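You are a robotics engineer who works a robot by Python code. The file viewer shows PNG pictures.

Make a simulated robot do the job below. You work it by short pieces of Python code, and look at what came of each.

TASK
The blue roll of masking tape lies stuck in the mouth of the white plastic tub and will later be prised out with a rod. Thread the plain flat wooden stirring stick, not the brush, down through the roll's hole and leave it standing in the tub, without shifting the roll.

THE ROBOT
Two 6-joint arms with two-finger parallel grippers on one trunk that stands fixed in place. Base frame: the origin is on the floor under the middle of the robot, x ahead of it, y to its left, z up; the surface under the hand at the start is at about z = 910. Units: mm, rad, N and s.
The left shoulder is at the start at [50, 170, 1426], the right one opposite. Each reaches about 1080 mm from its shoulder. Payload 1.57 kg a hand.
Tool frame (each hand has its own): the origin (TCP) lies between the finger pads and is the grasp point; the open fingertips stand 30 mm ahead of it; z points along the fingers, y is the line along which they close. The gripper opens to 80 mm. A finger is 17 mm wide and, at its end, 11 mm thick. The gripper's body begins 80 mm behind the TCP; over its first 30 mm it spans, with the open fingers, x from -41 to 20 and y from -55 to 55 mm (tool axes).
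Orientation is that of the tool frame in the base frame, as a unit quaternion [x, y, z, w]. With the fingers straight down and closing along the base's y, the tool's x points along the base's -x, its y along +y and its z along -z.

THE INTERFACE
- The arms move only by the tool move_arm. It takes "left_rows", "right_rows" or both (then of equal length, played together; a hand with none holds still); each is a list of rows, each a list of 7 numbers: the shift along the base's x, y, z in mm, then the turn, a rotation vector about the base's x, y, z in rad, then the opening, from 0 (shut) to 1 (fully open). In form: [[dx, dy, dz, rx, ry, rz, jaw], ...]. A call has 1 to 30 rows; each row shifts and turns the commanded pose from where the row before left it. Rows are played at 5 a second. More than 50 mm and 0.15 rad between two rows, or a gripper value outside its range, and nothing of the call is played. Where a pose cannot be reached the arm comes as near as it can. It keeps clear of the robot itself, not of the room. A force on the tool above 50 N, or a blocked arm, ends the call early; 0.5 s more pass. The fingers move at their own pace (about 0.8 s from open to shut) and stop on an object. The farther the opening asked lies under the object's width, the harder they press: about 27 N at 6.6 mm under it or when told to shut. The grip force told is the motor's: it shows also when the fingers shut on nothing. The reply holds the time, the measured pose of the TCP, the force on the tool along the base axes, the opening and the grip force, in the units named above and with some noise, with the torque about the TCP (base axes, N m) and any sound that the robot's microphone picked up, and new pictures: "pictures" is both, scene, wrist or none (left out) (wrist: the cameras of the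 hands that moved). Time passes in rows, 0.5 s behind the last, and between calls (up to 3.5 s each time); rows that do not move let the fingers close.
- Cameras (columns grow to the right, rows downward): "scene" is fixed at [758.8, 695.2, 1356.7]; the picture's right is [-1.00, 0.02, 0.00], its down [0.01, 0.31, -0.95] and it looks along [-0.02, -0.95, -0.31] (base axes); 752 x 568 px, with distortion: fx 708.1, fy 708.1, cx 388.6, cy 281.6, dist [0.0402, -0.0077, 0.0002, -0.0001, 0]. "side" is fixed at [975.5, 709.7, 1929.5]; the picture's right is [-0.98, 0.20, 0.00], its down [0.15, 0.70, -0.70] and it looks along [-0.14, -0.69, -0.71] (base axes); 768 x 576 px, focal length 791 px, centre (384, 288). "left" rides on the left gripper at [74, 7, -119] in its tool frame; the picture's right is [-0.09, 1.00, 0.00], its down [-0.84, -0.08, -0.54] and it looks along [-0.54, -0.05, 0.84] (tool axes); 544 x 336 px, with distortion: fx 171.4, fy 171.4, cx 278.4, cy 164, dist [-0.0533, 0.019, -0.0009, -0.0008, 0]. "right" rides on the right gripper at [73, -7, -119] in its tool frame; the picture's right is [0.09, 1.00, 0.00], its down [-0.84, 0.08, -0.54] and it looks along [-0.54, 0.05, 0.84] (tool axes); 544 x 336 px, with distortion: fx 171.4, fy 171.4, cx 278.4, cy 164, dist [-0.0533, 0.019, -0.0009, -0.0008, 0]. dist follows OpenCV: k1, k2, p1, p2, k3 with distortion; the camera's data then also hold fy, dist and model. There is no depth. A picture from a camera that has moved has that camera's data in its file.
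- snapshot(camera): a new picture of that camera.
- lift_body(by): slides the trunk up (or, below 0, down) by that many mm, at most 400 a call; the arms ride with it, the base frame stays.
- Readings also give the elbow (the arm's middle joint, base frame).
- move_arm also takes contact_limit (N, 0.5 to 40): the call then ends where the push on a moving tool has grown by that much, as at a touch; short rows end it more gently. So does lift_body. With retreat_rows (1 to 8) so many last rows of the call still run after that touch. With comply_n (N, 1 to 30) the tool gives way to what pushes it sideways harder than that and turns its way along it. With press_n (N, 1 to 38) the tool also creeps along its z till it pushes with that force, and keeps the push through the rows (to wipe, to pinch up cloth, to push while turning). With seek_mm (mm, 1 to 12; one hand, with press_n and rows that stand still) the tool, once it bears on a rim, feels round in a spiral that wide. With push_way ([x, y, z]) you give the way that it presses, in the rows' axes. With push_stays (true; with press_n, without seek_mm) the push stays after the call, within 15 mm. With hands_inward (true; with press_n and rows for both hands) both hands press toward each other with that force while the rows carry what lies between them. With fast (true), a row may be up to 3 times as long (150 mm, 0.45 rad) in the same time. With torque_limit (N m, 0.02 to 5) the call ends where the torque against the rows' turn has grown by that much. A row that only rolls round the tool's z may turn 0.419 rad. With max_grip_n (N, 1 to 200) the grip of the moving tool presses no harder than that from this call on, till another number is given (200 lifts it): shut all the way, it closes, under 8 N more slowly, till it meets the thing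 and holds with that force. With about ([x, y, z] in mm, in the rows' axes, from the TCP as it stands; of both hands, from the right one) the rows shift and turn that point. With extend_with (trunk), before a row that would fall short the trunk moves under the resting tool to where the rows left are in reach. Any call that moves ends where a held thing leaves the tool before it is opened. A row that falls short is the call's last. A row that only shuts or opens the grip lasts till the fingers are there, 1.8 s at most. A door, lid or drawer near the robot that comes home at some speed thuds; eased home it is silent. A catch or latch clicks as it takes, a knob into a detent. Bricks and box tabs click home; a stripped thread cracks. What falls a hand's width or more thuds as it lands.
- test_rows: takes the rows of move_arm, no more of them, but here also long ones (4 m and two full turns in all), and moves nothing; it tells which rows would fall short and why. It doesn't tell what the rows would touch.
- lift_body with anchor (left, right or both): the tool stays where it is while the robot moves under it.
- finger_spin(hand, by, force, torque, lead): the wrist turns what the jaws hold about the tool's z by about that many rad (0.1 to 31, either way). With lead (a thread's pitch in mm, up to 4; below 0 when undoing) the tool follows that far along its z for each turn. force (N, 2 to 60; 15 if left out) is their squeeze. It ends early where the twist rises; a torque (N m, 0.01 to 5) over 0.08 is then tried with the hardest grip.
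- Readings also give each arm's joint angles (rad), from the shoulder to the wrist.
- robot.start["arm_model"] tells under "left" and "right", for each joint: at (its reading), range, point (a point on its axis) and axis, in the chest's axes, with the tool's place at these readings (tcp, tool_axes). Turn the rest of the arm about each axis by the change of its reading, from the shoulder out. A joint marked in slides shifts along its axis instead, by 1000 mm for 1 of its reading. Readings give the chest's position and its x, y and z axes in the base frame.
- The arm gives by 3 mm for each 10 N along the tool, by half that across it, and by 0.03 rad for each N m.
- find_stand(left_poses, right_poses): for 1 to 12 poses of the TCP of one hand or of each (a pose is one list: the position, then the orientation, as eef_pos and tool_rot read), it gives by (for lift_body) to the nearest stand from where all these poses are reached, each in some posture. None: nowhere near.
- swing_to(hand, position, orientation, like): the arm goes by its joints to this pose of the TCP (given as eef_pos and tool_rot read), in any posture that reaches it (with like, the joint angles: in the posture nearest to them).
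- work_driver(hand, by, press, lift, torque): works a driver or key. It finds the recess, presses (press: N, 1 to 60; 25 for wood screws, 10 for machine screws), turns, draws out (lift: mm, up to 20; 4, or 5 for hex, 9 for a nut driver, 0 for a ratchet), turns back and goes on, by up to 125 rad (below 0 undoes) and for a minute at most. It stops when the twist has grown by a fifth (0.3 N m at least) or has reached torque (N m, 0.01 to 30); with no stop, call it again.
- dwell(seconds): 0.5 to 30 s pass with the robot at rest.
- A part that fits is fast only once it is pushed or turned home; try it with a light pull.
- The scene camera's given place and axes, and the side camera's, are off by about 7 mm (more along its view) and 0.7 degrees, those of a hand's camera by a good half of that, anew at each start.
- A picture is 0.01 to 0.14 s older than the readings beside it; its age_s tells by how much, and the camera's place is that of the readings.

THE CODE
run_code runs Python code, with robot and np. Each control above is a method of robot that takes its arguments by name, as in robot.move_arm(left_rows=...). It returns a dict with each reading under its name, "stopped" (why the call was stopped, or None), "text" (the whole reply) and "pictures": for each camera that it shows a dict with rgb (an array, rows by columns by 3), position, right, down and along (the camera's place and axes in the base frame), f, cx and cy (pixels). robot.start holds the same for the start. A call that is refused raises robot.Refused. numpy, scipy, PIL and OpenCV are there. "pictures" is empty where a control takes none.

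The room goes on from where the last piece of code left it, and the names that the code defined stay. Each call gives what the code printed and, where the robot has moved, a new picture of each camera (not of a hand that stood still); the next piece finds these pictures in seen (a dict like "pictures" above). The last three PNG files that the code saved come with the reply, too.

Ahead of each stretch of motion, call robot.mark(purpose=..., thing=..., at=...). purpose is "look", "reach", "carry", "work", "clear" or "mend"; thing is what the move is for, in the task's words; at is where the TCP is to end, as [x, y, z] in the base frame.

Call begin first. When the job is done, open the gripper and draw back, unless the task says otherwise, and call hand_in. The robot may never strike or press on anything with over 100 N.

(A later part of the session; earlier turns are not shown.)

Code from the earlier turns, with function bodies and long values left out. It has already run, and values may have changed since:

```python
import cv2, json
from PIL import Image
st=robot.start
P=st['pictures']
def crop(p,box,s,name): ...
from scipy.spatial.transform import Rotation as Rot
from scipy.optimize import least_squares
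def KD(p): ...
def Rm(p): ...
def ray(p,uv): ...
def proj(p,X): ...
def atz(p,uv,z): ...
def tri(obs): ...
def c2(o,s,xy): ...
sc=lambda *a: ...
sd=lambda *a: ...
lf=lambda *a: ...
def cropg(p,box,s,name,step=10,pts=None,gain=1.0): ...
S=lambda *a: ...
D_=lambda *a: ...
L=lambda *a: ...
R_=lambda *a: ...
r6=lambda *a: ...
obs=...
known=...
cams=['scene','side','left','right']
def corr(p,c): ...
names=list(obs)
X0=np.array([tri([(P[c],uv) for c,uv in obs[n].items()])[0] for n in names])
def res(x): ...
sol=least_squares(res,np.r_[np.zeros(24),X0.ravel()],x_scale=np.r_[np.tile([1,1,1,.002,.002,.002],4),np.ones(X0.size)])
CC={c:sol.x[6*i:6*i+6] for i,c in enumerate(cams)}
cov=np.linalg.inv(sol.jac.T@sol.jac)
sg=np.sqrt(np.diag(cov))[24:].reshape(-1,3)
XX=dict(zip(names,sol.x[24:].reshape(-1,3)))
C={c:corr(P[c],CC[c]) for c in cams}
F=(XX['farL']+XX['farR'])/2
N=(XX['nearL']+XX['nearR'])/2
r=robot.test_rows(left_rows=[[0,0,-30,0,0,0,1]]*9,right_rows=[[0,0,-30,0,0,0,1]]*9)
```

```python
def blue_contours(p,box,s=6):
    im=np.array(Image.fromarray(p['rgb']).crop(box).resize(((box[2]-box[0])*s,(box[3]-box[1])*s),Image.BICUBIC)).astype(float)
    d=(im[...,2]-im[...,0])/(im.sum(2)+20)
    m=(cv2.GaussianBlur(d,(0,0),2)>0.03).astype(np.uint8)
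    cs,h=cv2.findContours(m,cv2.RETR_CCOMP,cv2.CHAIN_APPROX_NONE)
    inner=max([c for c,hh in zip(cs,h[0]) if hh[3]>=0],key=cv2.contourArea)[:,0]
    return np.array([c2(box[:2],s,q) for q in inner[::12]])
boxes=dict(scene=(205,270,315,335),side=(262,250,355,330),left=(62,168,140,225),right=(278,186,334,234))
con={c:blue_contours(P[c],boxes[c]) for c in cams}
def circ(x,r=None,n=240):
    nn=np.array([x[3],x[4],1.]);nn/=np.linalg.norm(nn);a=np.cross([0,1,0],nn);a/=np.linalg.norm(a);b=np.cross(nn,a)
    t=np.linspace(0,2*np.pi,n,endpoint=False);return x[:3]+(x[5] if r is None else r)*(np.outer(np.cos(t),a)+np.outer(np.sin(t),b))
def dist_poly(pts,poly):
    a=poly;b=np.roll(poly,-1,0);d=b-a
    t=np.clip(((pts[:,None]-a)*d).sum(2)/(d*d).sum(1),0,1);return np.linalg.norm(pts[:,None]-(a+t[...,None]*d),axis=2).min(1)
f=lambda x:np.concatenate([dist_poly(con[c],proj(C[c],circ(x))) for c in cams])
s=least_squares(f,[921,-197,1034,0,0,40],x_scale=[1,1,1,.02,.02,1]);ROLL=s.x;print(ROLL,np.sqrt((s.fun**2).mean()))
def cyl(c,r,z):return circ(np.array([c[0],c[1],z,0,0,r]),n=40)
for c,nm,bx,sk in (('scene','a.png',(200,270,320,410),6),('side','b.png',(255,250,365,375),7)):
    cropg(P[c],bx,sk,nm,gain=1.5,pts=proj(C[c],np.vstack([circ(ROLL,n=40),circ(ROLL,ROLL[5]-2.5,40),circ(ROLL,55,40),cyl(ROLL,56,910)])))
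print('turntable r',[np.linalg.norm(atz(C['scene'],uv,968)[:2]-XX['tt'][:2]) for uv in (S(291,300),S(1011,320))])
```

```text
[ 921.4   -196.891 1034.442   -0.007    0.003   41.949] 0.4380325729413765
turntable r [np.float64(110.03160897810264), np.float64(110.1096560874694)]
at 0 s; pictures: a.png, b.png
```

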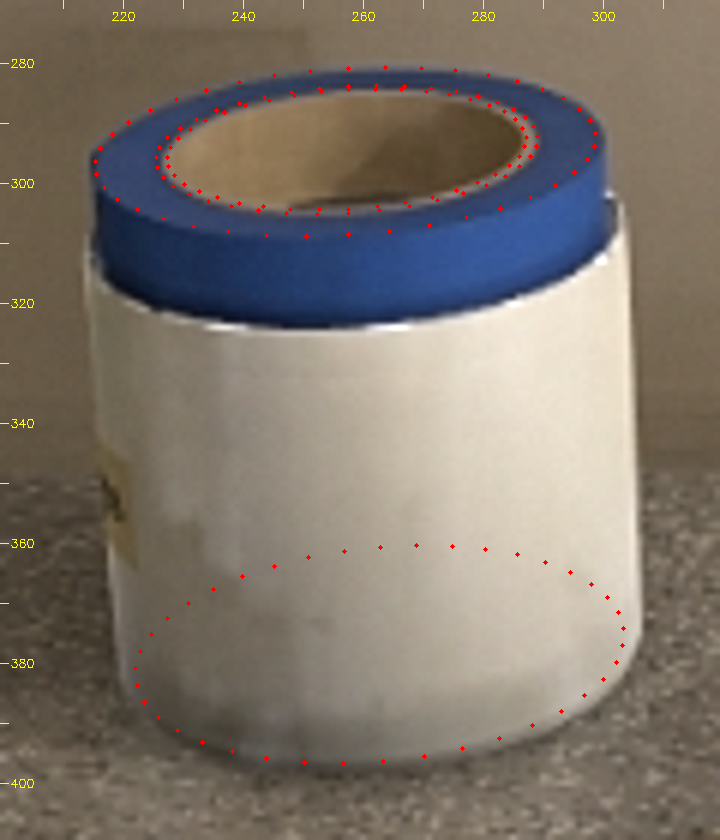

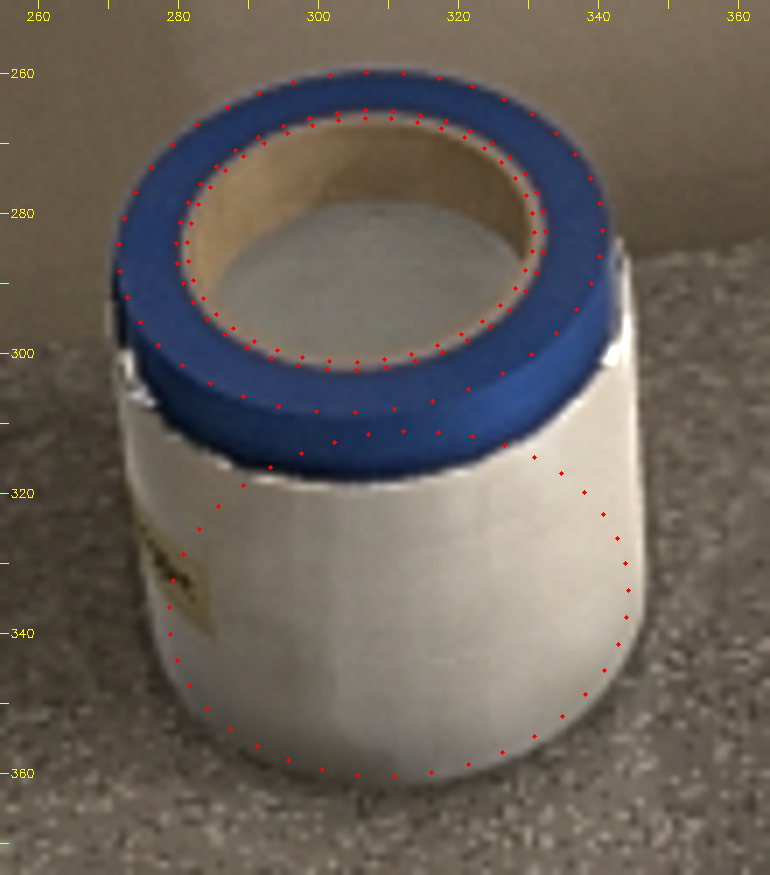

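```python
u=(F-N);u[2]=0;u/=np.linalg.norm(u); az=np.arctan2(u[1],u[0]); Z=np.array([0,0,1.])
R0=Rot.from_quat([0,1,0,0])
def Rtool(az,th): return Rot.from_rotvec([0,0,az])*Rot.from_rotvec([0,-th,0])*R0
def path(p0,Ra,W1xy,Rb,n,j0,j1,wease=None):
    W0=np.array(p0)-220*Ra.apply([0,0,1]);W1=np.array([W1xy[0],W1xy[1],W0[2]])
    rv=(Rb*Ra.inv()).as_rotvec();rows=[];pp=np.array(p0,float);sp=0;poses=[]
    for i in range(1,n+1):
        t=i/n;s=t*t*(3-2*t);sw=s if wease is None else wease(t)
        Ri=Rot.from_rotvec(rv*s)*Ra;p=W0+(W1-W0)*sw+220*Ri.apply([0,0,1])
        rows.append([*map(float,p-pp),*map(float,rv*(s-sp)),float(j0+(j1-j0)*s)]);pp=p;sp=s;poses.append((p,Ri))
    return rows,poses
G=F-25*u; print(G,np.degrees(az))
lrows,lp=path(st['left_eef_pos'],Rot.from_quat(st['left_tool_rot']),G[:2],Rtool(az,0),14,1,0.5)
rrows,rp=path(st['right_eef_pos'],Rot.from_quat(st['right_tool_rot']),(475,-265),Rtool(0,np.radians(65)),14,1,1)
print(np.abs(np.array(lrows)).max(0),np.abs(np.array(rrows)).max(0),rp[-1][0])
TH=np.radians(78)
H=ROLL[:3].copy()
def Wfinal(th,foot_tool,foot_xy):
    Rf=Rtool(az,th); return np.array([foot_xy[0],foot_xy[1],0])-Rf.apply(np.array(foot_tool)+[0,0,220])
Wf=Wfinal(TH,[164,0,27],(H+4*u)[:2]);print(Wf)
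l2,lp2=path(lp[-1][0],lp[-1][1],Wf[:2],Rtool(az,TH),15,0,0)
print(robot.test_rows(left_rows=lrows+l2,right_rows=rrows+[[0,0,0,0,0,0,1]]*15)['text'])
for p,Ri in lp2: print(p.round(),(p+Ri.apply([164,0,27])).round(),(p+Ri.apply([-25,0,27])).round())
```

```text
[831.183 -70.342 914.288] -68.67031262469348
[ 8.727 33.305  0.     0.     0.     0.128  0.993] [ 4.803  2.897 17.61   0.     0.121  0.     1.   ] [ 674.388 -265.    1331.723]
[847.379  -7.326 211.77 ]
every row is in reach
[ 833.  -73. 1204.] [ 773.   79. 1174.] [ 842.  -97. 1178.]
[ 837.  -81. 1205.] [ 778.   70. 1167.] [ 847. -106. 1179.]
[ 844.  -93. 1207.] [ 786.   55. 1157.] [ 855. -119. 1183.]
[ 853. -108. 1211.] [ 797.   35. 1146.] [ 864. -136. 1190.]
[ 863. -125. 1218.] [ 810.   10. 1136.] [ 875. -155. 1201.]
[ 874. -143. 1229.] [ 825.  -19. 1130.] [ 886. -175. 1217.]
[ 884. -160. 1244.] [ 841.  -49. 1128.] [ 898. -193. 1237.]
[ 895. -175. 1263.] [ 858.  -80. 1132.] [ 908. -209. 1260.]
[ 903. -188. 1284.] [ 873. -110. 1141.] [ 917. -222. 1287.]
[ 911. -197. 1307.] [ 887. -137. 1154.] [ 924. -231. 1314.]
[ 917. -203. 1329.] [ 900. -160. 1169.] [ 929. -236. 1340.]
[ 921. -206. 1349.] [ 910. -177. 1185.] [ 933. -238. 1363.]
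[ 924. -208. 1364.] [ 917. -190. 1199.] [ 936. -238. 1381.]
[ 925. -208. 1375.] [ 921. -198. 1209.] [ 937. -238. 1393.]
[ 926. -208. 1379.] [ 923. -201. 1213.] [ 937. -237. 1397.]
at 0 s; pictures: scene, side
```

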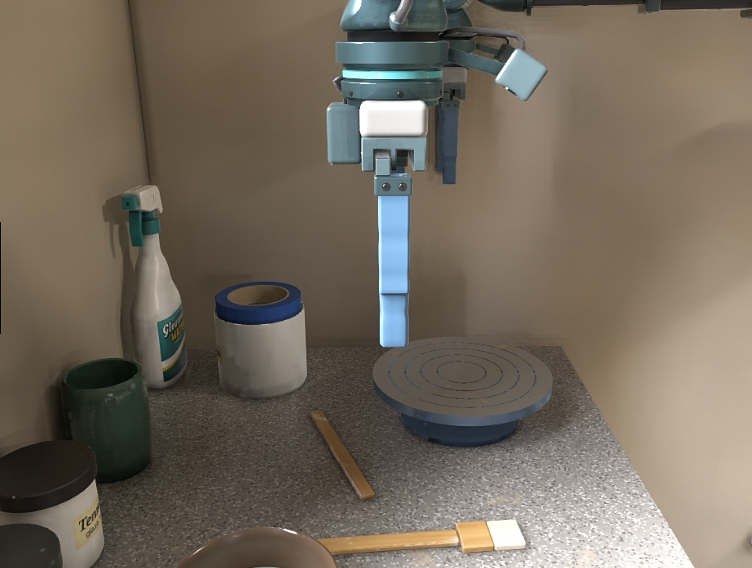

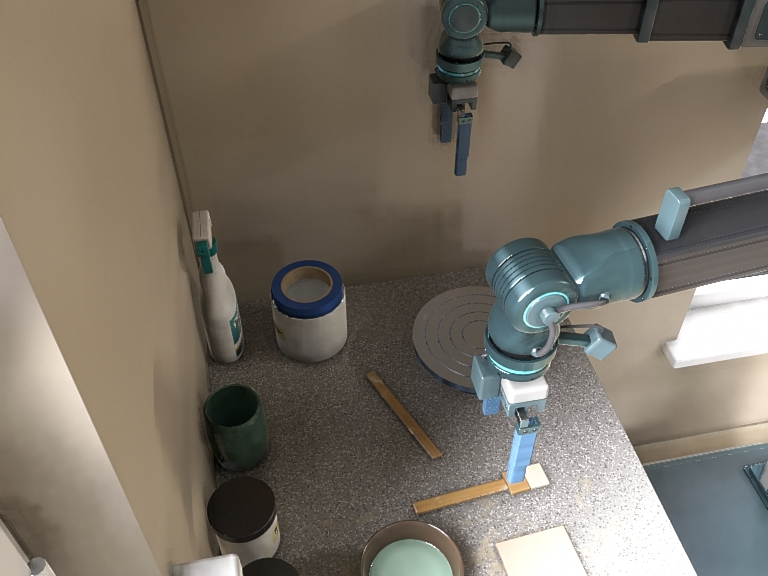

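```python
robot.mark(purpose="reach",thing="flat wooden stirring stick",at=[float(G[0]),float(G[1]),941.0])
r=robot.move_arm(left_rows=lrows,right_rows=rrows,pictures="both"); print(r['text']); P1=r['pictures']; r1=r
if r['stopped'] is None and abs(r['right_eef_pos'][2]-1331)<8 and np.linalg.norm(np.array(r['left_eef_pos'][:2])-G[:2])<5:
    r=robot.lift_body(by=float(965-r['left_eef_pos'][2])); print(r['text'])
```

```text
time_s: 2.1
left_eef_pos: [761.0, 196.1, 1204.3]
left_tool_rot: [0.087, 0.996, 0.001, 0.002]
left_contact_force: [-0.1, -0.2, -0.1]
left_moment: [0.04, 0.02, -0.05]
left_width: 71.8
left_finger_force: 0.0
left_joint angles: [0.037, 0.0, 0.143, 0.168, -0.002, -1.566, -0.208]
left_elbow: [661.1, 187.8, 1426.1]
left hand out of reach, approached as far as the arm can: row 4 (row 4: the arm can't take that pose from this posture; short by 17.0 mm and 0.07 rad)
right_eef_pos: [674.6, -288.6, 1210.2]
right_tool_rot: [-0.001, 0.994, -0.001, 0.112]
right_contact_force: [-0.4, -0.3, -0.2]
right_moment: [0.0, 0.01, 0.02]
right_width: 80.1
right_finger_force: 0.1
right_joint angles: [0.202, 0.0, 0.086, 0.099, 0.047, -1.351, -0.209]
right_elbow: [523.1, -268.0, 1426.4]
left joints allow a turn about the tool's z of: [2.793, -3.142]
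right joints allow a turn about the tool's z of: [3.142, -2.793]
trunk travel left (down, up): [-931.0, 39.0]
chest position: [3.2, -0.5, 1425.9]
chest axes: [[1.0, 0.0, -0.0015], [0.0, 1.0, 0.0001], [0.0015, -0.0001, 1.0]]
at 2 s; pictures: scene, right, left, side
```

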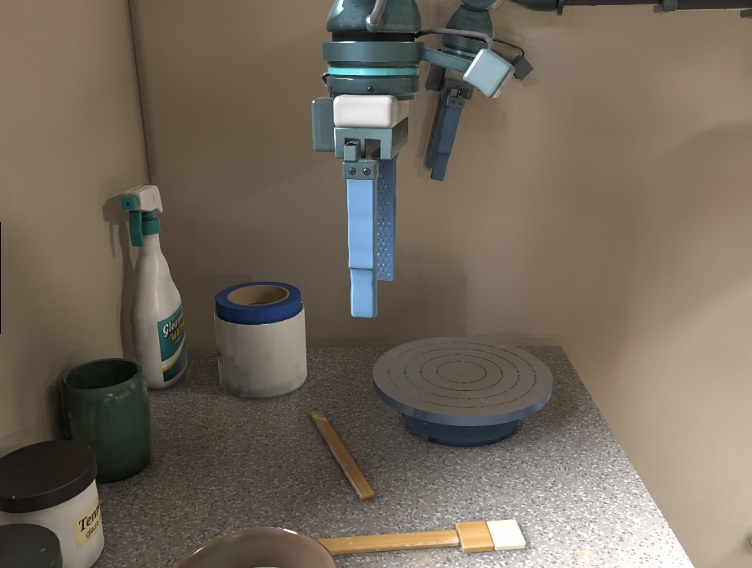

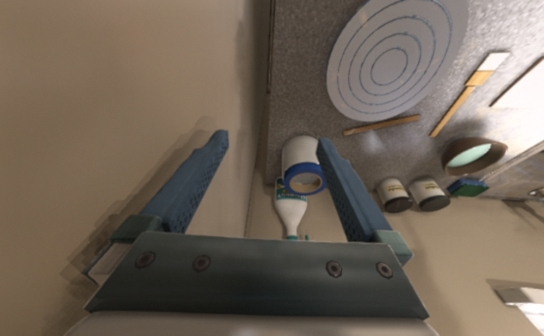

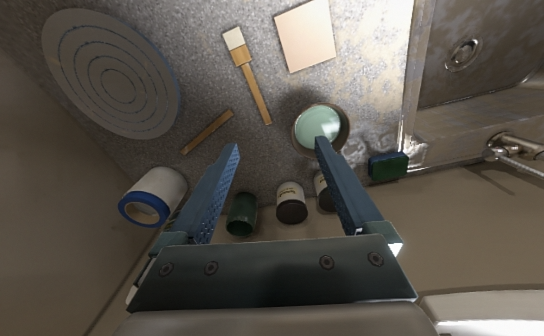

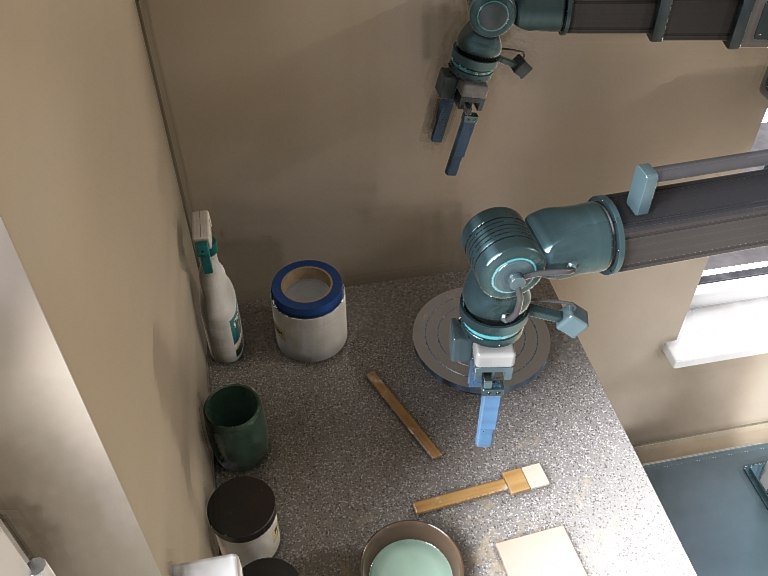

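```python
print(r['stopped'], r.keys())
def cur(r,h): return np.array(r[h+'_eef_pos']),Rot.from_quat(r[h+'_tool_rot'])
lrows,lp=path(*cur(r,'left'),G[:2],Rtool(az,0),14,0.9,0.5)
rrows,rp=path(*cur(r,'right'),(475,-265),Rtool(0,np.radians(65)),14,1,1)
print(robot.test_rows(left_rows=lrows,right_rows=rrows)['text'])
print(robot.test_rows(left_rows=lrows)['text'])
print(robot.test_rows(right_rows=rrows)['text'])
print(robot.test_rows(left_rows=[[0,-20,0,0,0,0,.9]]*10)['text'])
print(robot.test_rows(left_rows=[[0,0,0,0,0,-.1,.9]]*10)['text'])
print(robot.find_stand(left_poses=[[*map(float,G[:2]),941.0,*map(float,Rtool(az,0).as_quat())]])['text'])
```

```text
None dict_keys(['stopped', 'text', 'time_s', 'left_eef_pos', 'left_tool_rot', 'left_contact_force', 'left_moment', 'left_width', 'left_finger_force', 'left_joint angles', 'left_elbow', 'left hand out of reach, approached as far as the arm can', 'right_eef_pos', 'right_tool_rot', 'right_contact_force', 'right_moment', 'right_width', 'right_finger_force', 'right_joint angles', 'right_elbow', "left joints allow a turn about the tool's z of", "right joints allow a turn about the tool's z of", 'trunk travel left (down, up)', 'chest position', 'chest axes', 'pictures'])
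left hand would fall short: row 3 (row 3: the arm can't take that pose from this posture; short by 9.0 mm and 0.035 rad; no clear posture reaches the last pose from here; with extend_with the robot looks for a place from which the rows are in reach)
left hand would fall short: row 3 (row 3: the arm can't take that pose from this posture; short by 9.0 mm and 0.035 rad; no clear posture reaches the last pose from here; with extend_with the robot looks for a place from which the rows are in reach)
every row is in reach
every row is in reach
left hand would fall short: row 8 (row 8: the arm can't take that pose from this posture; short by 3.0 mm and 0.052 rad; no clear posture reaches the last pose from here; with extend_with the robot looks for a place from which the rows are in reach)
by: None
at 2 s; pictures: scene, side
```

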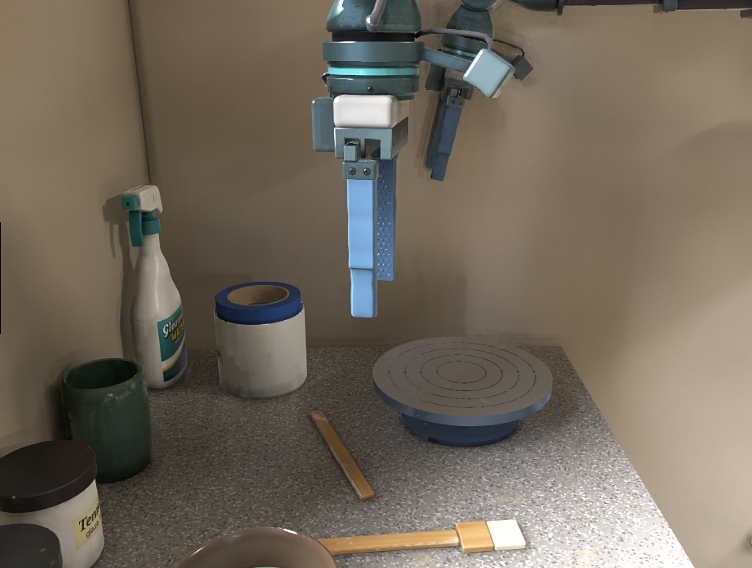

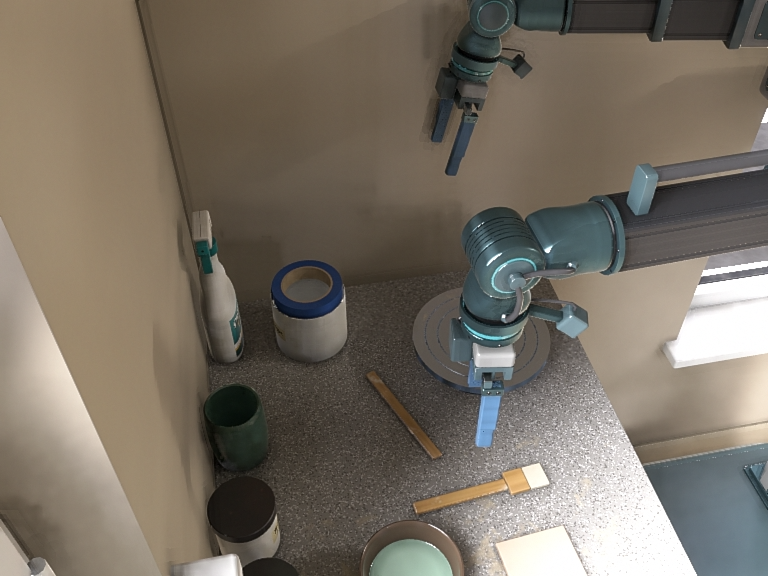

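```python
def T(**k):
    t=robot.test_rows(**k)['text']; return t[:150]
for dz in (-2,-1,-.5,-.2,0,.2,.5,1,1.5,2,3):
    a=[list(x) for x in lrows]; a[0][2]+=dz
    print(dz,T(left_rows=a))
for n in (12,13,16,20,26):
    a,_=path(*cur(r,'left'),G[:2],Rtool(az,0),n,0.9,0.5); print(n,T(left_rows=a))
print(np.array(lrows))
```

```text
-2 left hand would fall short: row 9 (row 9: the arm can't take that pose from this posture; short by 28.0 mm and 0.105 rad; another posture of the arm r
-1 left hand would fall short: row 5 (row 5: the arm can't take that pose from this posture; short by 17.0 mm and 0.07 rad; no clear posture reaches the 
-0.5 left hand would fall short: row 4 (row 4: the arm can't take that pose from this posture; short by 11.0 mm and 0.035 rad; no clear posture reaches the
-0.2 left hand would fall short: row 4 (row 4: the arm can't take that pose from this posture; short by 22.0 mm and 0.087 rad; no clear posture reaches the
0 left hand would fall short: row 3 (row 3: the arm can't take that pose from this posture; short by 9.0 mm and 0.035 rad; no clear posture reaches the 
0.2 left hand would fall short: row 3 (row 3: the arm can't take that pose from this posture; short by 17.0 mm and 0.07 rad; no clear posture reaches the 
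0.5 left hand would fall short: row 3 (row 3: the arm can't take that pose from this posture; short by 17.0 mm and 0.07 rad; no clear posture reaches the 
1 left hand would fall short: row 2, 9 (row 2: the arm can't take that pose from this posture; short by 11.0 mm and 0.035 rad; no clear posture reaches 
1.5 left hand would fall short: row 1, 5 (row 1: the arm can't take that pose from this posture; short by 3.0 mm and 0.0 rad; no clear posture reaches the
2 left hand would fall short: row 1, 5 (row 1: the arm can't take that pose from this posture; short by 4.0 mm and 0.017 rad; no clear posture reaches t
3 left hand would fall short: row 1, 5 (row 1: the arm can't take that pose from this posture; short by 5.0 mm and 0.017 rad; no clear posture reaches t
12 left hand would fall short: row 3 (row 3: the arm can't take that pose from this posture; short by 12.0 mm and 0.035 rad; no clear posture reaches the
13 left hand would fall short: row 3 (row 3: the arm can't take that pose from this posture; short by 10.0 mm and 0.035 rad; no clear posture reaches the
16 left hand would fall short: row 3 (row 3: the arm can't take that pose from this posture; short by 7.0 mm and 0.017 rad; no clear posture reaches the 
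20 left hand would fall short: row 4 (row 4: the arm can't take that pose from this posture; short by 12.0 mm and 0.052 rad; no clear posture reaches the
26 left hand would fall short: row 4 (row 4: the arm can't take that pose from this posture; short by 8.0 mm and 0.035 rad; no clear posture reaches the 
[[  1.027  -3.89   -0.      0.      0.     -0.015   0.894]
 [  2.874 -10.892  -0.      0.      0.     -0.042   0.878]
 [  4.412 -16.725  -0.      0.      0.     -0.064   0.853]
 [  5.639 -21.388  -0.      0.      0.     -0.082   0.821]
 [  6.556 -24.881  -0.      0.      0.     -0.096   0.783]
 [  7.165 -27.205  -0.      0.      0.     -0.105   0.743]
 [  7.466 -28.36   -0.      0.      0.     -0.109   0.7  ]
 [  7.462 -28.349  -0.      0.      0.     -0.109   0.657]
 [  7.152 -27.173  -0.      0.      0.     -0.105   0.617]
 [  6.538 -24.835  -0.      0.      0.     -0.096   0.579]
 [  5.618 -21.335  -0.      0.      0.     -0.082   0.547]
 [  4.392 -16.675  -0.      0.      0.     -0.064   0.522]
 [  2.86  -10.856  -0.      0.      0.     -0.042   0.506]
 [  1.022  -3.877  -0.      0.      0.     -0.015   0.5  ]]
at 2 s; pictures: scene, side
```

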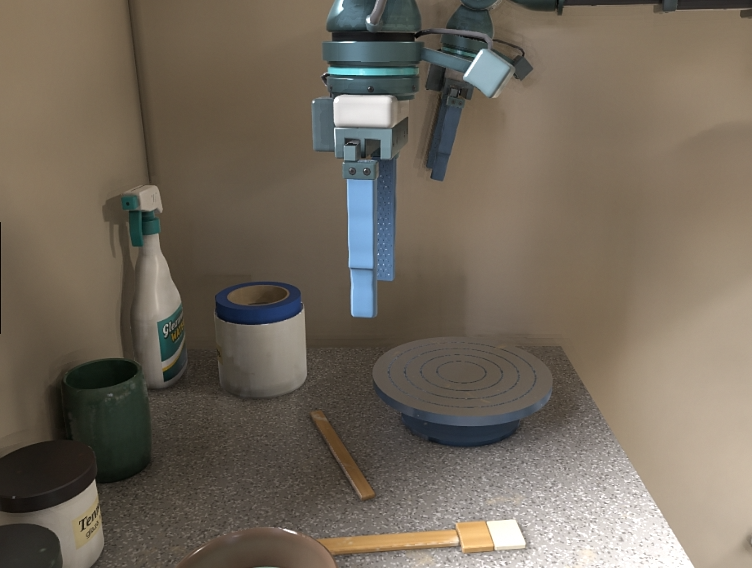

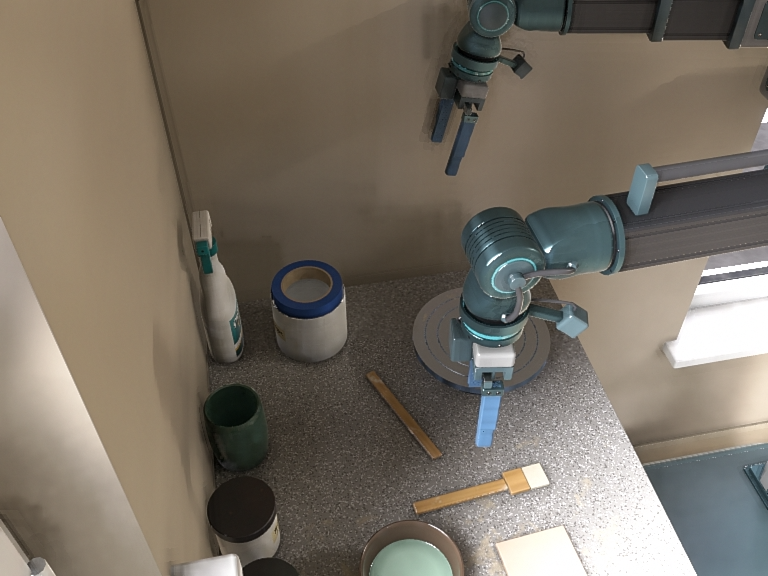

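```python
import re
def T(**k):
    t=robot.test_rows(**k)['text']; 
    return ' | '.join(re.sub(r"the arm can't take that pose from this posture; ",'',l)[:95].replace('hand would fall short','') for l in t.split('\n'))
for dz in (-30,-10,-6,-5,-4,-3,-2,1,2,4,10,30): print('z',dz,T(left_rows=[[0,0,dz,0,0,0,.9]]))
for dz in (-1.5,-1.8,-2.2,-2.5,-3,-3.5,-4):
    a=[list(x) for x in lrows]; a[0][2]+=dz
    print(dz,T(left_rows=a))
for dz,sl in ((-1,-.1),(-1,-.2),(-1,-.3),(-2,-.1),(-2,-.2),(-2,.1)):
    a=[list(x) for x in lrows]; a[0][2]+=dz
    for x in a: x[2]+=sl
    print(dz,sl,T(left_rows=a))
```

```text
z -30 left : row 1 (row 1: short by 29.0 mm and 0.0 rad; no clear posture reache
z -10 left : row 1 (row 1: short by 9.0 mm and 0.0 rad; no clear posture reaches
z -6 left : row 1 (row 1: short by 5.0 mm and 0.0 rad; no clear posture reaches
z -5 left : row 1 (row 1: short by 4.0 mm and 0.0 rad; no clear posture reaches
z -4 every row is in reach
z -3 every row is in reach
z -2 every row is in reach
z 1 every row is in reach
z 2 left : row 1 (row 1: short by 3.0 mm and 0.0 rad; no clear posture reaches
z 4 left : row 1 (row 1: short by 5.0 mm and 0.0 rad; no clear posture reaches
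z 10 left : row 1 (row 1: short by 11.0 mm and 0.0 rad; no clear posture reache
z 30 left : row 1 (row 1: short by 31.0 mm and 0.0 rad; no clear posture reache
-1.5 left : row 6 (row 6: short by 10.0 mm and 0.035 rad; another posture of th
-1.8 left : row 8 (row 8: short by 29.0 mm and 0.105 rad; another posture of th
-2.2 every row is in reach
-2.5 every row is in reach
-3 every row is in reach
-3.5 every row is in reach
-4 left : row 1, 5 (row 1: short by 3.0 mm and 0.0 rad; another posture of th
-1 -0.1 left : row 7 (row 7: short by 20.0 mm and 0.07 rad; another posture of the
-1 -0.2 every row is in reach
-1 -0.3 every row is in reach
-2 -0.1 every row is in reach
-2 -0.2 every row is in reach
-2 0.1 left : row 6 (row 6: short by 10.0 mm and 0.035 rad; no clear posture reac
at 2 s; pictures: scene, side
```

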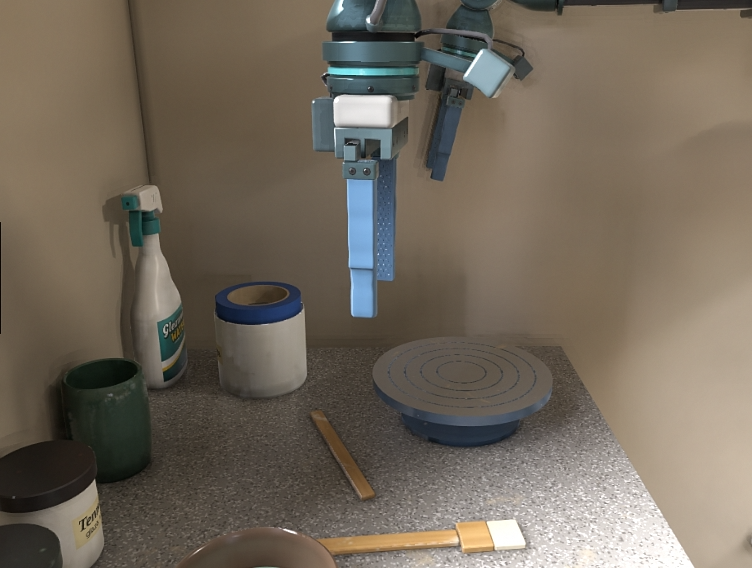

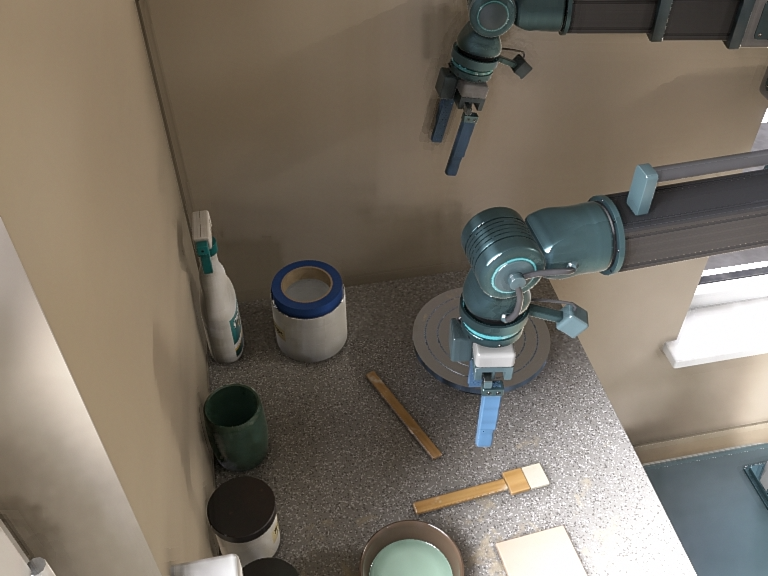

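```python
def short(hand,rows):
    t=robot.test_rows(**{hand+'_rows':rows})['text']
    m=re.search(r"row (\d+): .*?short by ([\d.]+) mm and ([\d.]+) rad",t)
    return (int(m[1]),float(m[2]),float(m[3])) if m else None
def ok(hand,rows): return 'every row is in reach' in robot.test_rows(**{hand+'_rows':rows})['text']
def band(hand,rows):
    j=rows[-1][6] if rows else 0.9; out=[]
    for sg in (1,-1):
        lo,hi=0,8
        for _ in range(5):
            m=(lo+hi)/2
            if ok(hand,rows+[[0,0,sg*m,0,0,0,j]]): lo=m
            else: hi=m
        out.append(sg*lo)
    return out
a=[list(x) for x in lrows]; a[0][2]+=-1
for x in a: x[2]+=-.25
for k in (0,3,6,9,14):
    b=band('left',a[:k]); print(k,b,'mid',np.mean(b)+sum(x[2] for x in a[:k]))
for k in (0,4,8,14):
    b=band('right',rrows[:k]); print(k,b,'mid',np.mean(b))
```

```text
0 [1.75, -4.0] mid -1.125
3 [2.0, -3.75] mid -2.6254549408915864
6 [1.75, -4.0] mid -3.6263449720515837
9 [2.5, -3.5] mid -3.7519980920640137
14 [4.25, -1.5] mid -3.1272009023700775
0 [2.25, -3.75] mid -0.75
4 [2.5, -3.25] mid -0.375
8 [2.5, -3.75] mid -0.625
14 [2.0, -5.25] mid -1.625
at 2 s; pictures: scene, side
```

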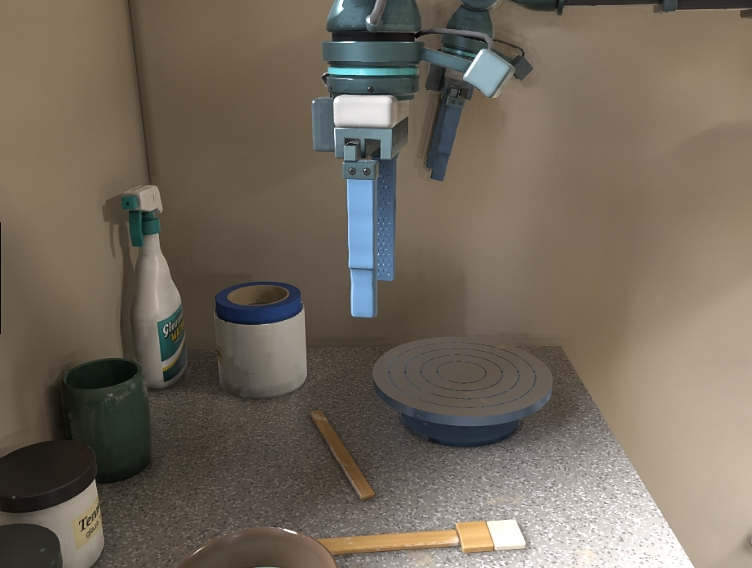

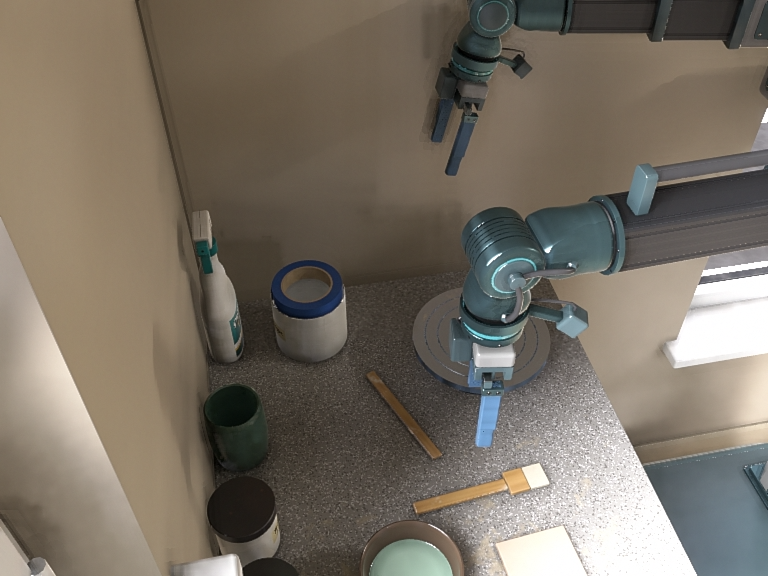

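```python
la=[list(x) for x in lrows]; ra=[list(x) for x in rrows]
for i,d in enumerate((-1.5,-.6,-.5,-.3,-.2)): la[i][2]+=d
ra[0][2]+=-.7
def shifted(rows,d): b=[list(x) for x in rows]; b[0][2]+=d; return b
chk=[T(left_rows=shifted(la,d),right_rows=shifted(ra,d)) for d in (-.7,0,.7)];print(chk)
if all('every' in c for c in chk):
    robot.mark(purpose="reach",thing="flat wooden stirring stick",at=[float(G[0]),float(G[1]),941.0])
    r=robot.move_arm(left_rows=la,right_rows=ra,pictures="both"); print(r['text']); P2=r['pictures']; r2=r
    if r['stopped'] is None and abs(r['right_eef_pos'][2]-1331)<8 and np.linalg.norm(np.array(r['left_eef_pos'][:2])-G[:2])<5:
        r=robot.lift_body(by=float(965-r['left_eef_pos'][2])); print(r['text'])
```

```text
['every row is in reach', 'every row is in reach', 'every row is in reach']
time_s: 4.0
left_eef_pos: [791.4, 73.2, 1204.8]
left_tool_rot: [0.32, 0.947, -0.001, -0.002]
left_contact_force: [0.2, -0.1, -0.5]
left_moment: [0.0, 0.01, 0.03]
left_width: 56.1
left_finger_force: 0.0
left_joint angles: [-0.131, 0.0, 0.162, 0.185, 0.0, -1.574, -0.522]
left_elbow: [689.2, 88.6, 1426.6]
left hand out of reach, approached as far as the arm can: row 7 (row 7: the arm can't take that pose from this posture; short by 11.0 mm and 0.035 rad)
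right_eef_pos: [686.7, -274.6, 1253.0]
right_tool_rot: [0.0, 0.942, 0.0, 0.335]
right_contact_force: [0.2, -0.4, 0.4]
right_moment: [0.01, 0.03, 0.0]
right_width: 80.1
right_finger_force: 0.0
right_joint angles: [0.208, 0.0, 0.047, 0.061, 0.164, -0.906, -0.265]
right_elbow: [449.1, -255.3, 1426.1]
left joints allow a turn about the tool's z of: [2.443, -3.491]
right joints allow a turn about the tool's z of: [3.142, -2.618]
trunk travel left (down, up): [-931.0, 39.0]
chest position: [3.2, -0.6, 1425.9]
chest axes: [[1.0, 0.0, -0.0015], [0.0, 1.0, 0.0002], [0.0015, -0.0002, 1.0]]
at 4 s; pictures: scene, right, left, side
```

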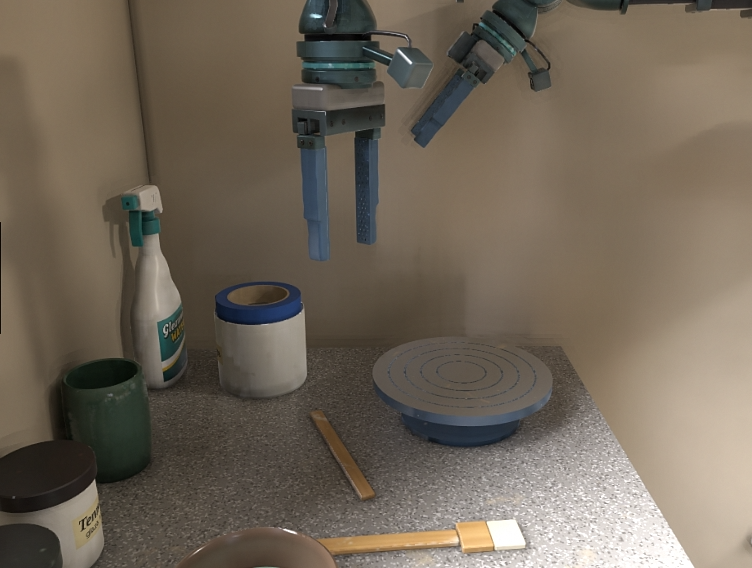

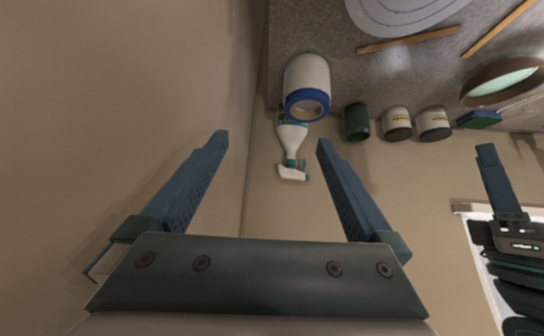

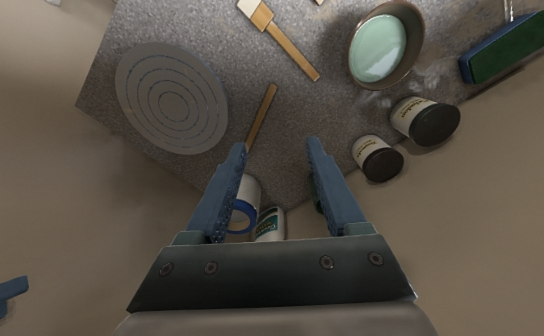

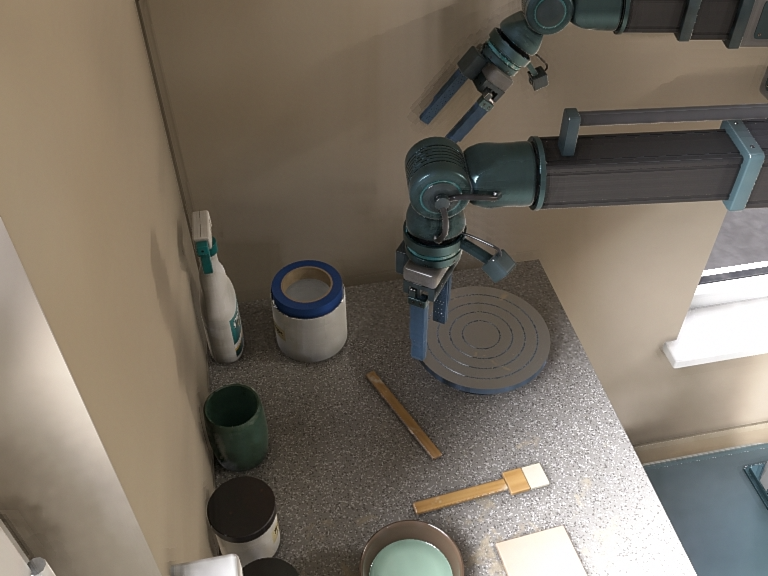

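```python
j=.7
print('static',band('left',[]))
for n in (2,5,10,25): print('still',n,band('left',[[0,0,0,0,0,0,j]]*n))
for n in (2,5): 
    print('y',n,ok('left',[[0,-20,0,0,0,0,j]]*n),band('left',[[0,-20,0,0,0,0,j]]*n))
    print('x',n,ok('left',[[10,0,0,0,0,0,j]]*n),band('left',[[10,0,0,0,0,0,j]]*n))
    print('yaw',n,ok('left',[[0,0,0,0,0,-.1,j]]*n),band('left',[[0,0,0,0,0,-.1,j]]*n))
for d in (-2,-1,1,2):
    print('dz',d,[ (n,ok('left',[[0,0,d,0,0,0,j]]+[[0,0,0,0,0,0,j]]*n)) for n in (0,3,20)],band('left',[[0,0,d,0,0,0,j]]))
```

```text
static [2.0, -3.75]
still 2 [2.25, -3.25]
still 5 [2.25, -3.5]
still 10 [2.25, -3.5]
still 25 [1.75, -4.0]
y 2 True [1.0, -4.5]
x 2 True [1.0, -4.5]
yaw 2 True [1.25, -4.25]
y 5 True [1.5, -4.25]
x 5 True [1.25, -4.5]
yaw 5 True [1.0, -4.5]
dz -2 [(0, True), (3, True), (20, True)] [3.25, -2.5]
dz -1 [(0, True), (3, True), (20, True)] [2.25, -3.5]
dz 1 [(0, True), (3, True), (20, True)] [0.25, -5.5]
dz 2 [(0, True), (3, True), (20, True)] [2.25, -3.5]
at 4 s; pictures: scene, side
```

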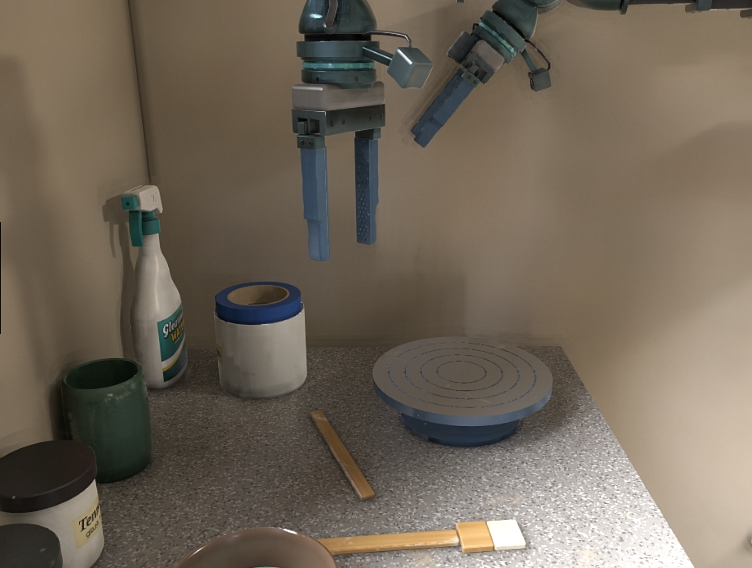

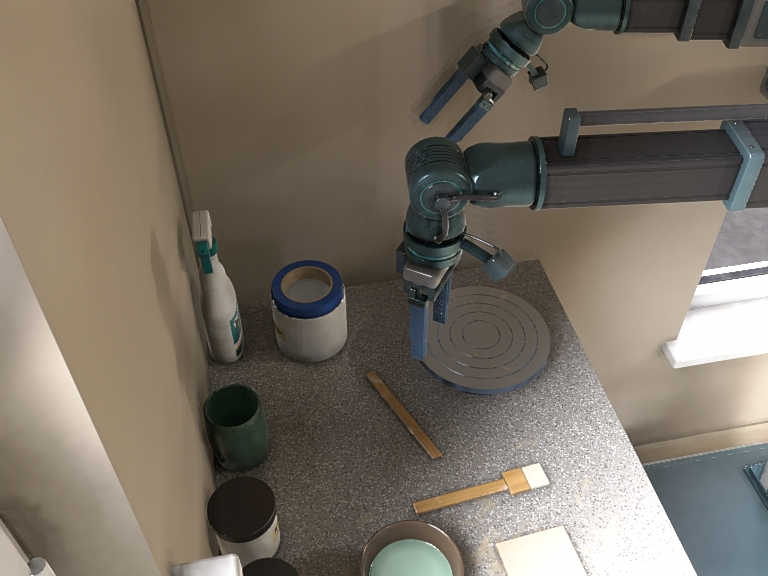

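```python
lrows,lp=path(*cur(r,'left'),G[:2],Rtool(az,0),8,0.7,0.5)
rrows,rp=path(*cur(r,'right'),(475,-265),Rtool(0,np.radians(65)),8,1,1)
for d in np.arange(-4.5,1.6,.5): print(d,short('left',shifted(lrows,d)),short('right',shifted(rrows,d)))
AM=st['arm_model']
def fk(hand,q,rd=None):
    m=AM[hand];T_=np.eye(4)
    for i in range(7):
        ax=np.array(m['axis'][i],float);pt=np.array(m['point'][i],float);d=q[i]-m['at'][i];M=np.eye(4)
        if np.linalg.norm(ax)==0: continue
        ax/=np.linalg.norm(ax)
        if m['slides'][i]: M[:3,3]=ax*1000*d
        else:
            Rr=Rot.from_rotvec(ax*d).as_matrix();M[:3,:3]=Rr;M[:3,3]=pt-Rr@pt
        T_=T_@M
    p=T_[:3,:3]@np.array(m['tcp'])+T_[:3,3];Rt=T_[:3,:3]@np.array(m['tool_axes']).T
    rd=rd or r;A=np.array(rd['chest axes']).T
    return A@p+np.array(rd['chest position']),Rot.from_matrix(A@Rt)
def ik(hand,p,Rg,q0):
    def mk(x): return np.array([x[0],0,q0[2]+x[1]/2,q0[3]+x[1]/2,x[2],x[3],x[4]])
    def f(x):
        pp,RR=fk(hand,mk(x));return np.r_[(pp-p)[:2],300*(RR*Rg.inv()).as_rotvec()]
    s=least_squares(f,[q0[0],0,q0[4],q0[5],q0[6]]);q=mk(s.x);return q,fk(hand,q)[0]
for rd in (st,r1,r):
    for h in ('left','right'):
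        p,Rq=fk(h,rd[h+'_joint angles'],rd);print(h,p-rd[h+'_eef_pos'],(Rq*cur(rd,h)[1].inv()).as_rotvec())
print(ik('left',G,Rtool(az,0),r['left_joint angles']))
```

```text
-4.5 (1, 5.0, 0.017) None
-4.0 (1, 4.0, 0.017) None
-3.5 None None
-3.0 None (5, 5.0, 0.052)
-2.5 None None
-2.0 None None
-1.5 None None
-1.0 (5, 10.0, 0.035) None
-0.5 (4, 10.0, 0.035) None
0.0 (3, 12.0, 0.052) None
0.5 (3, 24.0, 0.087) None
1.0 (2, 9.0, 0.035) None
1.5 (1, 4.0, 0.017) None
left [-1.762 -0.891  2.306] [ 0.    -0.002 -0.   ]
right [-0.494 -0.199  1.981] [ 0.002 -0.002 -0.   ]
left [1.646 0.319 2.309] [ 0.001 -0.001  0.003]
right [-1.461  1.114  2.021] [ 0.003 -0.     0.   ]
left [-0.399 -1.131  1.815] [ 0.001 -0.001 -0.001]
right [-0.011 -1.14   2.856] [-0.002  0.002 -0.   ]
(array([-0.298,  0.   ,  0.197,  0.22 ,  0.   , -1.571, -0.9  ]), array([ 831.183,  -70.342, 1206.601]))
at 4 s; pictures: scene, side
```

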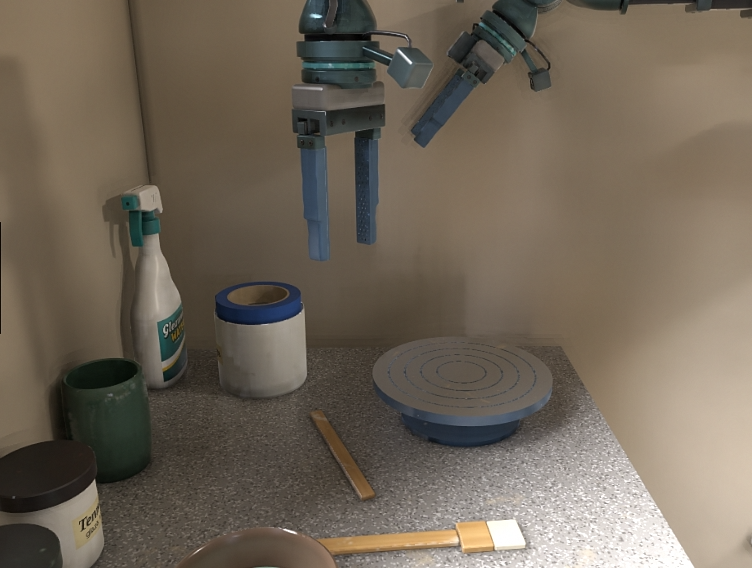

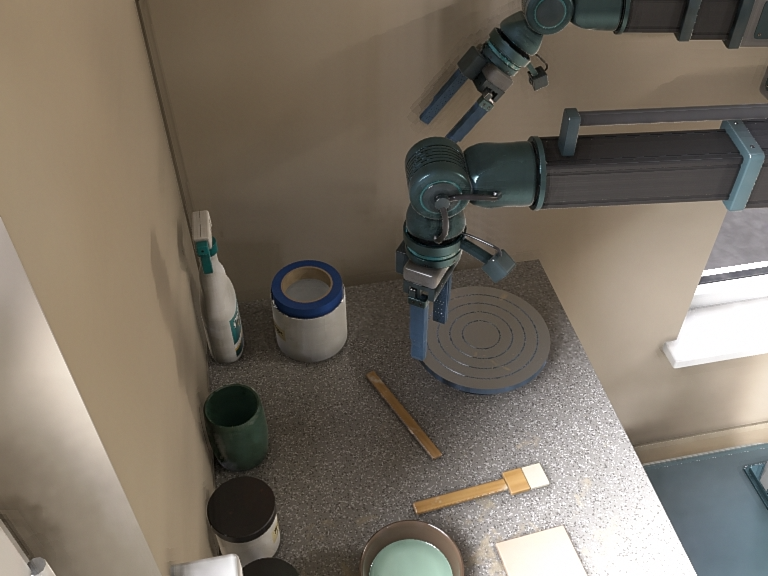

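```python
robot.mark(purpose="reach",thing="flat wooden stirring stick",at=[float(G[0]),float(G[1]),941.0])
r=robot.move_arm(right_rows=shifted(rrows,-1.0),pictures="none"); print(r['text'])
qg,_=ik('left',G,Rtool(az,0),r['left_joint angles'])
done=False
for z in (1204.5,1204,1205,1203.5,1205.5,1203,1206.5):
    try:
        r=robot.swing_to(hand='left',position=[float(G[0]),float(G[1]),z],orientation=[float(x) for x in Rtool(az,0).as_quat()],like=[float(x) for x in qg]); print(z,r['text']); done=True; break
    except robot.Refused as e: print(z,'refused',e)
if done and r['stopped'] is None and r['right_eef_pos'][2]>1300 and np.linalg.norm(np.array(r['left_eef_pos'][:2])-G[:2])<5:
    r=robot.lift_body(by=float(962-r['left_eef_pos'][2])); print(r['text'])
```

```text
time_s: 6.1
left_eef_pos: [791.6, 72.6, 1203.7]
left_tool_rot: [0.32, 0.947, -0.001, -0.002]
left_contact_force: [-0.4, 0.9, -0.7]
left_moment: [0.03, -0.01, 0.01]
left_width: 56.1
left_finger_force: 0.1
left_joint angles: [-0.131, 0.0, 0.162, 0.185, 0.0, -1.574, -0.52]
left_elbow: [693.0, 86.1, 1430.6]
right_eef_pos: [675.9, -266.8, 1329.9]
right_tool_rot: [0.0, 0.845, 0.001, 0.535]
right_contact_force: [-0.6, 0.0, 0.1]
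right_moment: [0.01, -0.04, -0.05]
right_width: 80.1
right_finger_force: 0.2
right_joint angles: [0.222, 0.0, 0.012, 0.024, 0.433, -0.49, -0.483]
right_elbow: [375.9, -249.4, 1429.1]
right joints allow a turn about the tool's z of: [3.491, -2.443]
trunk travel left (down, up): [-931.0, 39.0]
chest position: [3.1, -0.7, 1425.9]
chest axes: [[1.0, 0.0, -0.0014], [0.0, 1.0, 0.0003], [0.0014, -0.0003, 1.0]]
1204.5 time_s: 7.3
left_eef_pos: [832.5, -72.7, 1202.7]
left_tool_rot: [0.564, 0.826, 0.002, -0.001]
left_contact_force: [0.7, 0.0, 0.6]
left_moment: [-0.06, 0.02, -0.01]
left_width: 56.1
left_finger_force: 0.1
left_joint angles: [-0.3, 0.0, 0.197, 0.22, -0.005, -1.573, -0.897]
left_elbow: [734.9, -43.4, 1427.9]
right_eef_pos: [677.2, -267.5, 1330.7]
right_tool_rot: [0.001, 0.845, 0.001, 0.535]
right_contact_force: [-0.7, 0.0, 0.7]
right_moment: [0.0, 0.03, 0.03]
right_width: 80.1
right_finger_force: 0.1
right_joint angles: [0.222, 0.0, 0.012, 0.024, 0.436, -0.489, -0.485]
right_elbow: [375.1, -244.0, 1427.6]
trunk travel left (down, up): [-931.0, 39.0]
chest position: [3.0, -0.9, 1425.9]
chest axes: [[1.0, 0.0, -0.0014], [0.0, 1.0, 0.0004], [0.0014, -0.0004, 1.0]]
time_s: 10.7
left_eef_pos: [832.8, -70.1, 963.4]
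left_tool_rot: [0.563, 0.826, 0.002, -0.002]
left_contact_force: [-0.4, 0.2, 0.3]
left_moment: [-0.01, 0.0, 0.04]
left_width: 56.1
left_finger_force: 0.1
left_joint angles: [-0.3, 0.0, 0.197, 0.22, -0.003, -1.571, -0.897]
left_elbow: [735.3, -41.7, 1181.9]
right_eef_pos: [675.1, -267.4, 1089.8]
right_tool_rot: [0.001, 0.845, 0.0, 0.535]
right_contact_force: [-0.6, 1.2, -0.4]
right_moment: [-0.01, 0.0, 0.02]
right_width: 80.1
right_finger_force: 0.1
right_joint angles: [0.222, 0.0, 0.012, 0.024, 0.436, -0.49, -0.485]
right_elbow: [379.4, -242.7, 1185.1]
trunk travel left (down, up): [-690.0, 280.0]
chest position: [2.6, -0.5, 1184.5]
chest axes: [[1.0, 0.0, -0.0014], [0.0, 1.0, 0.0005], [0.0014, -0.0005, 1.0]]
at 11 s; pictures: scene, right, left, side
```

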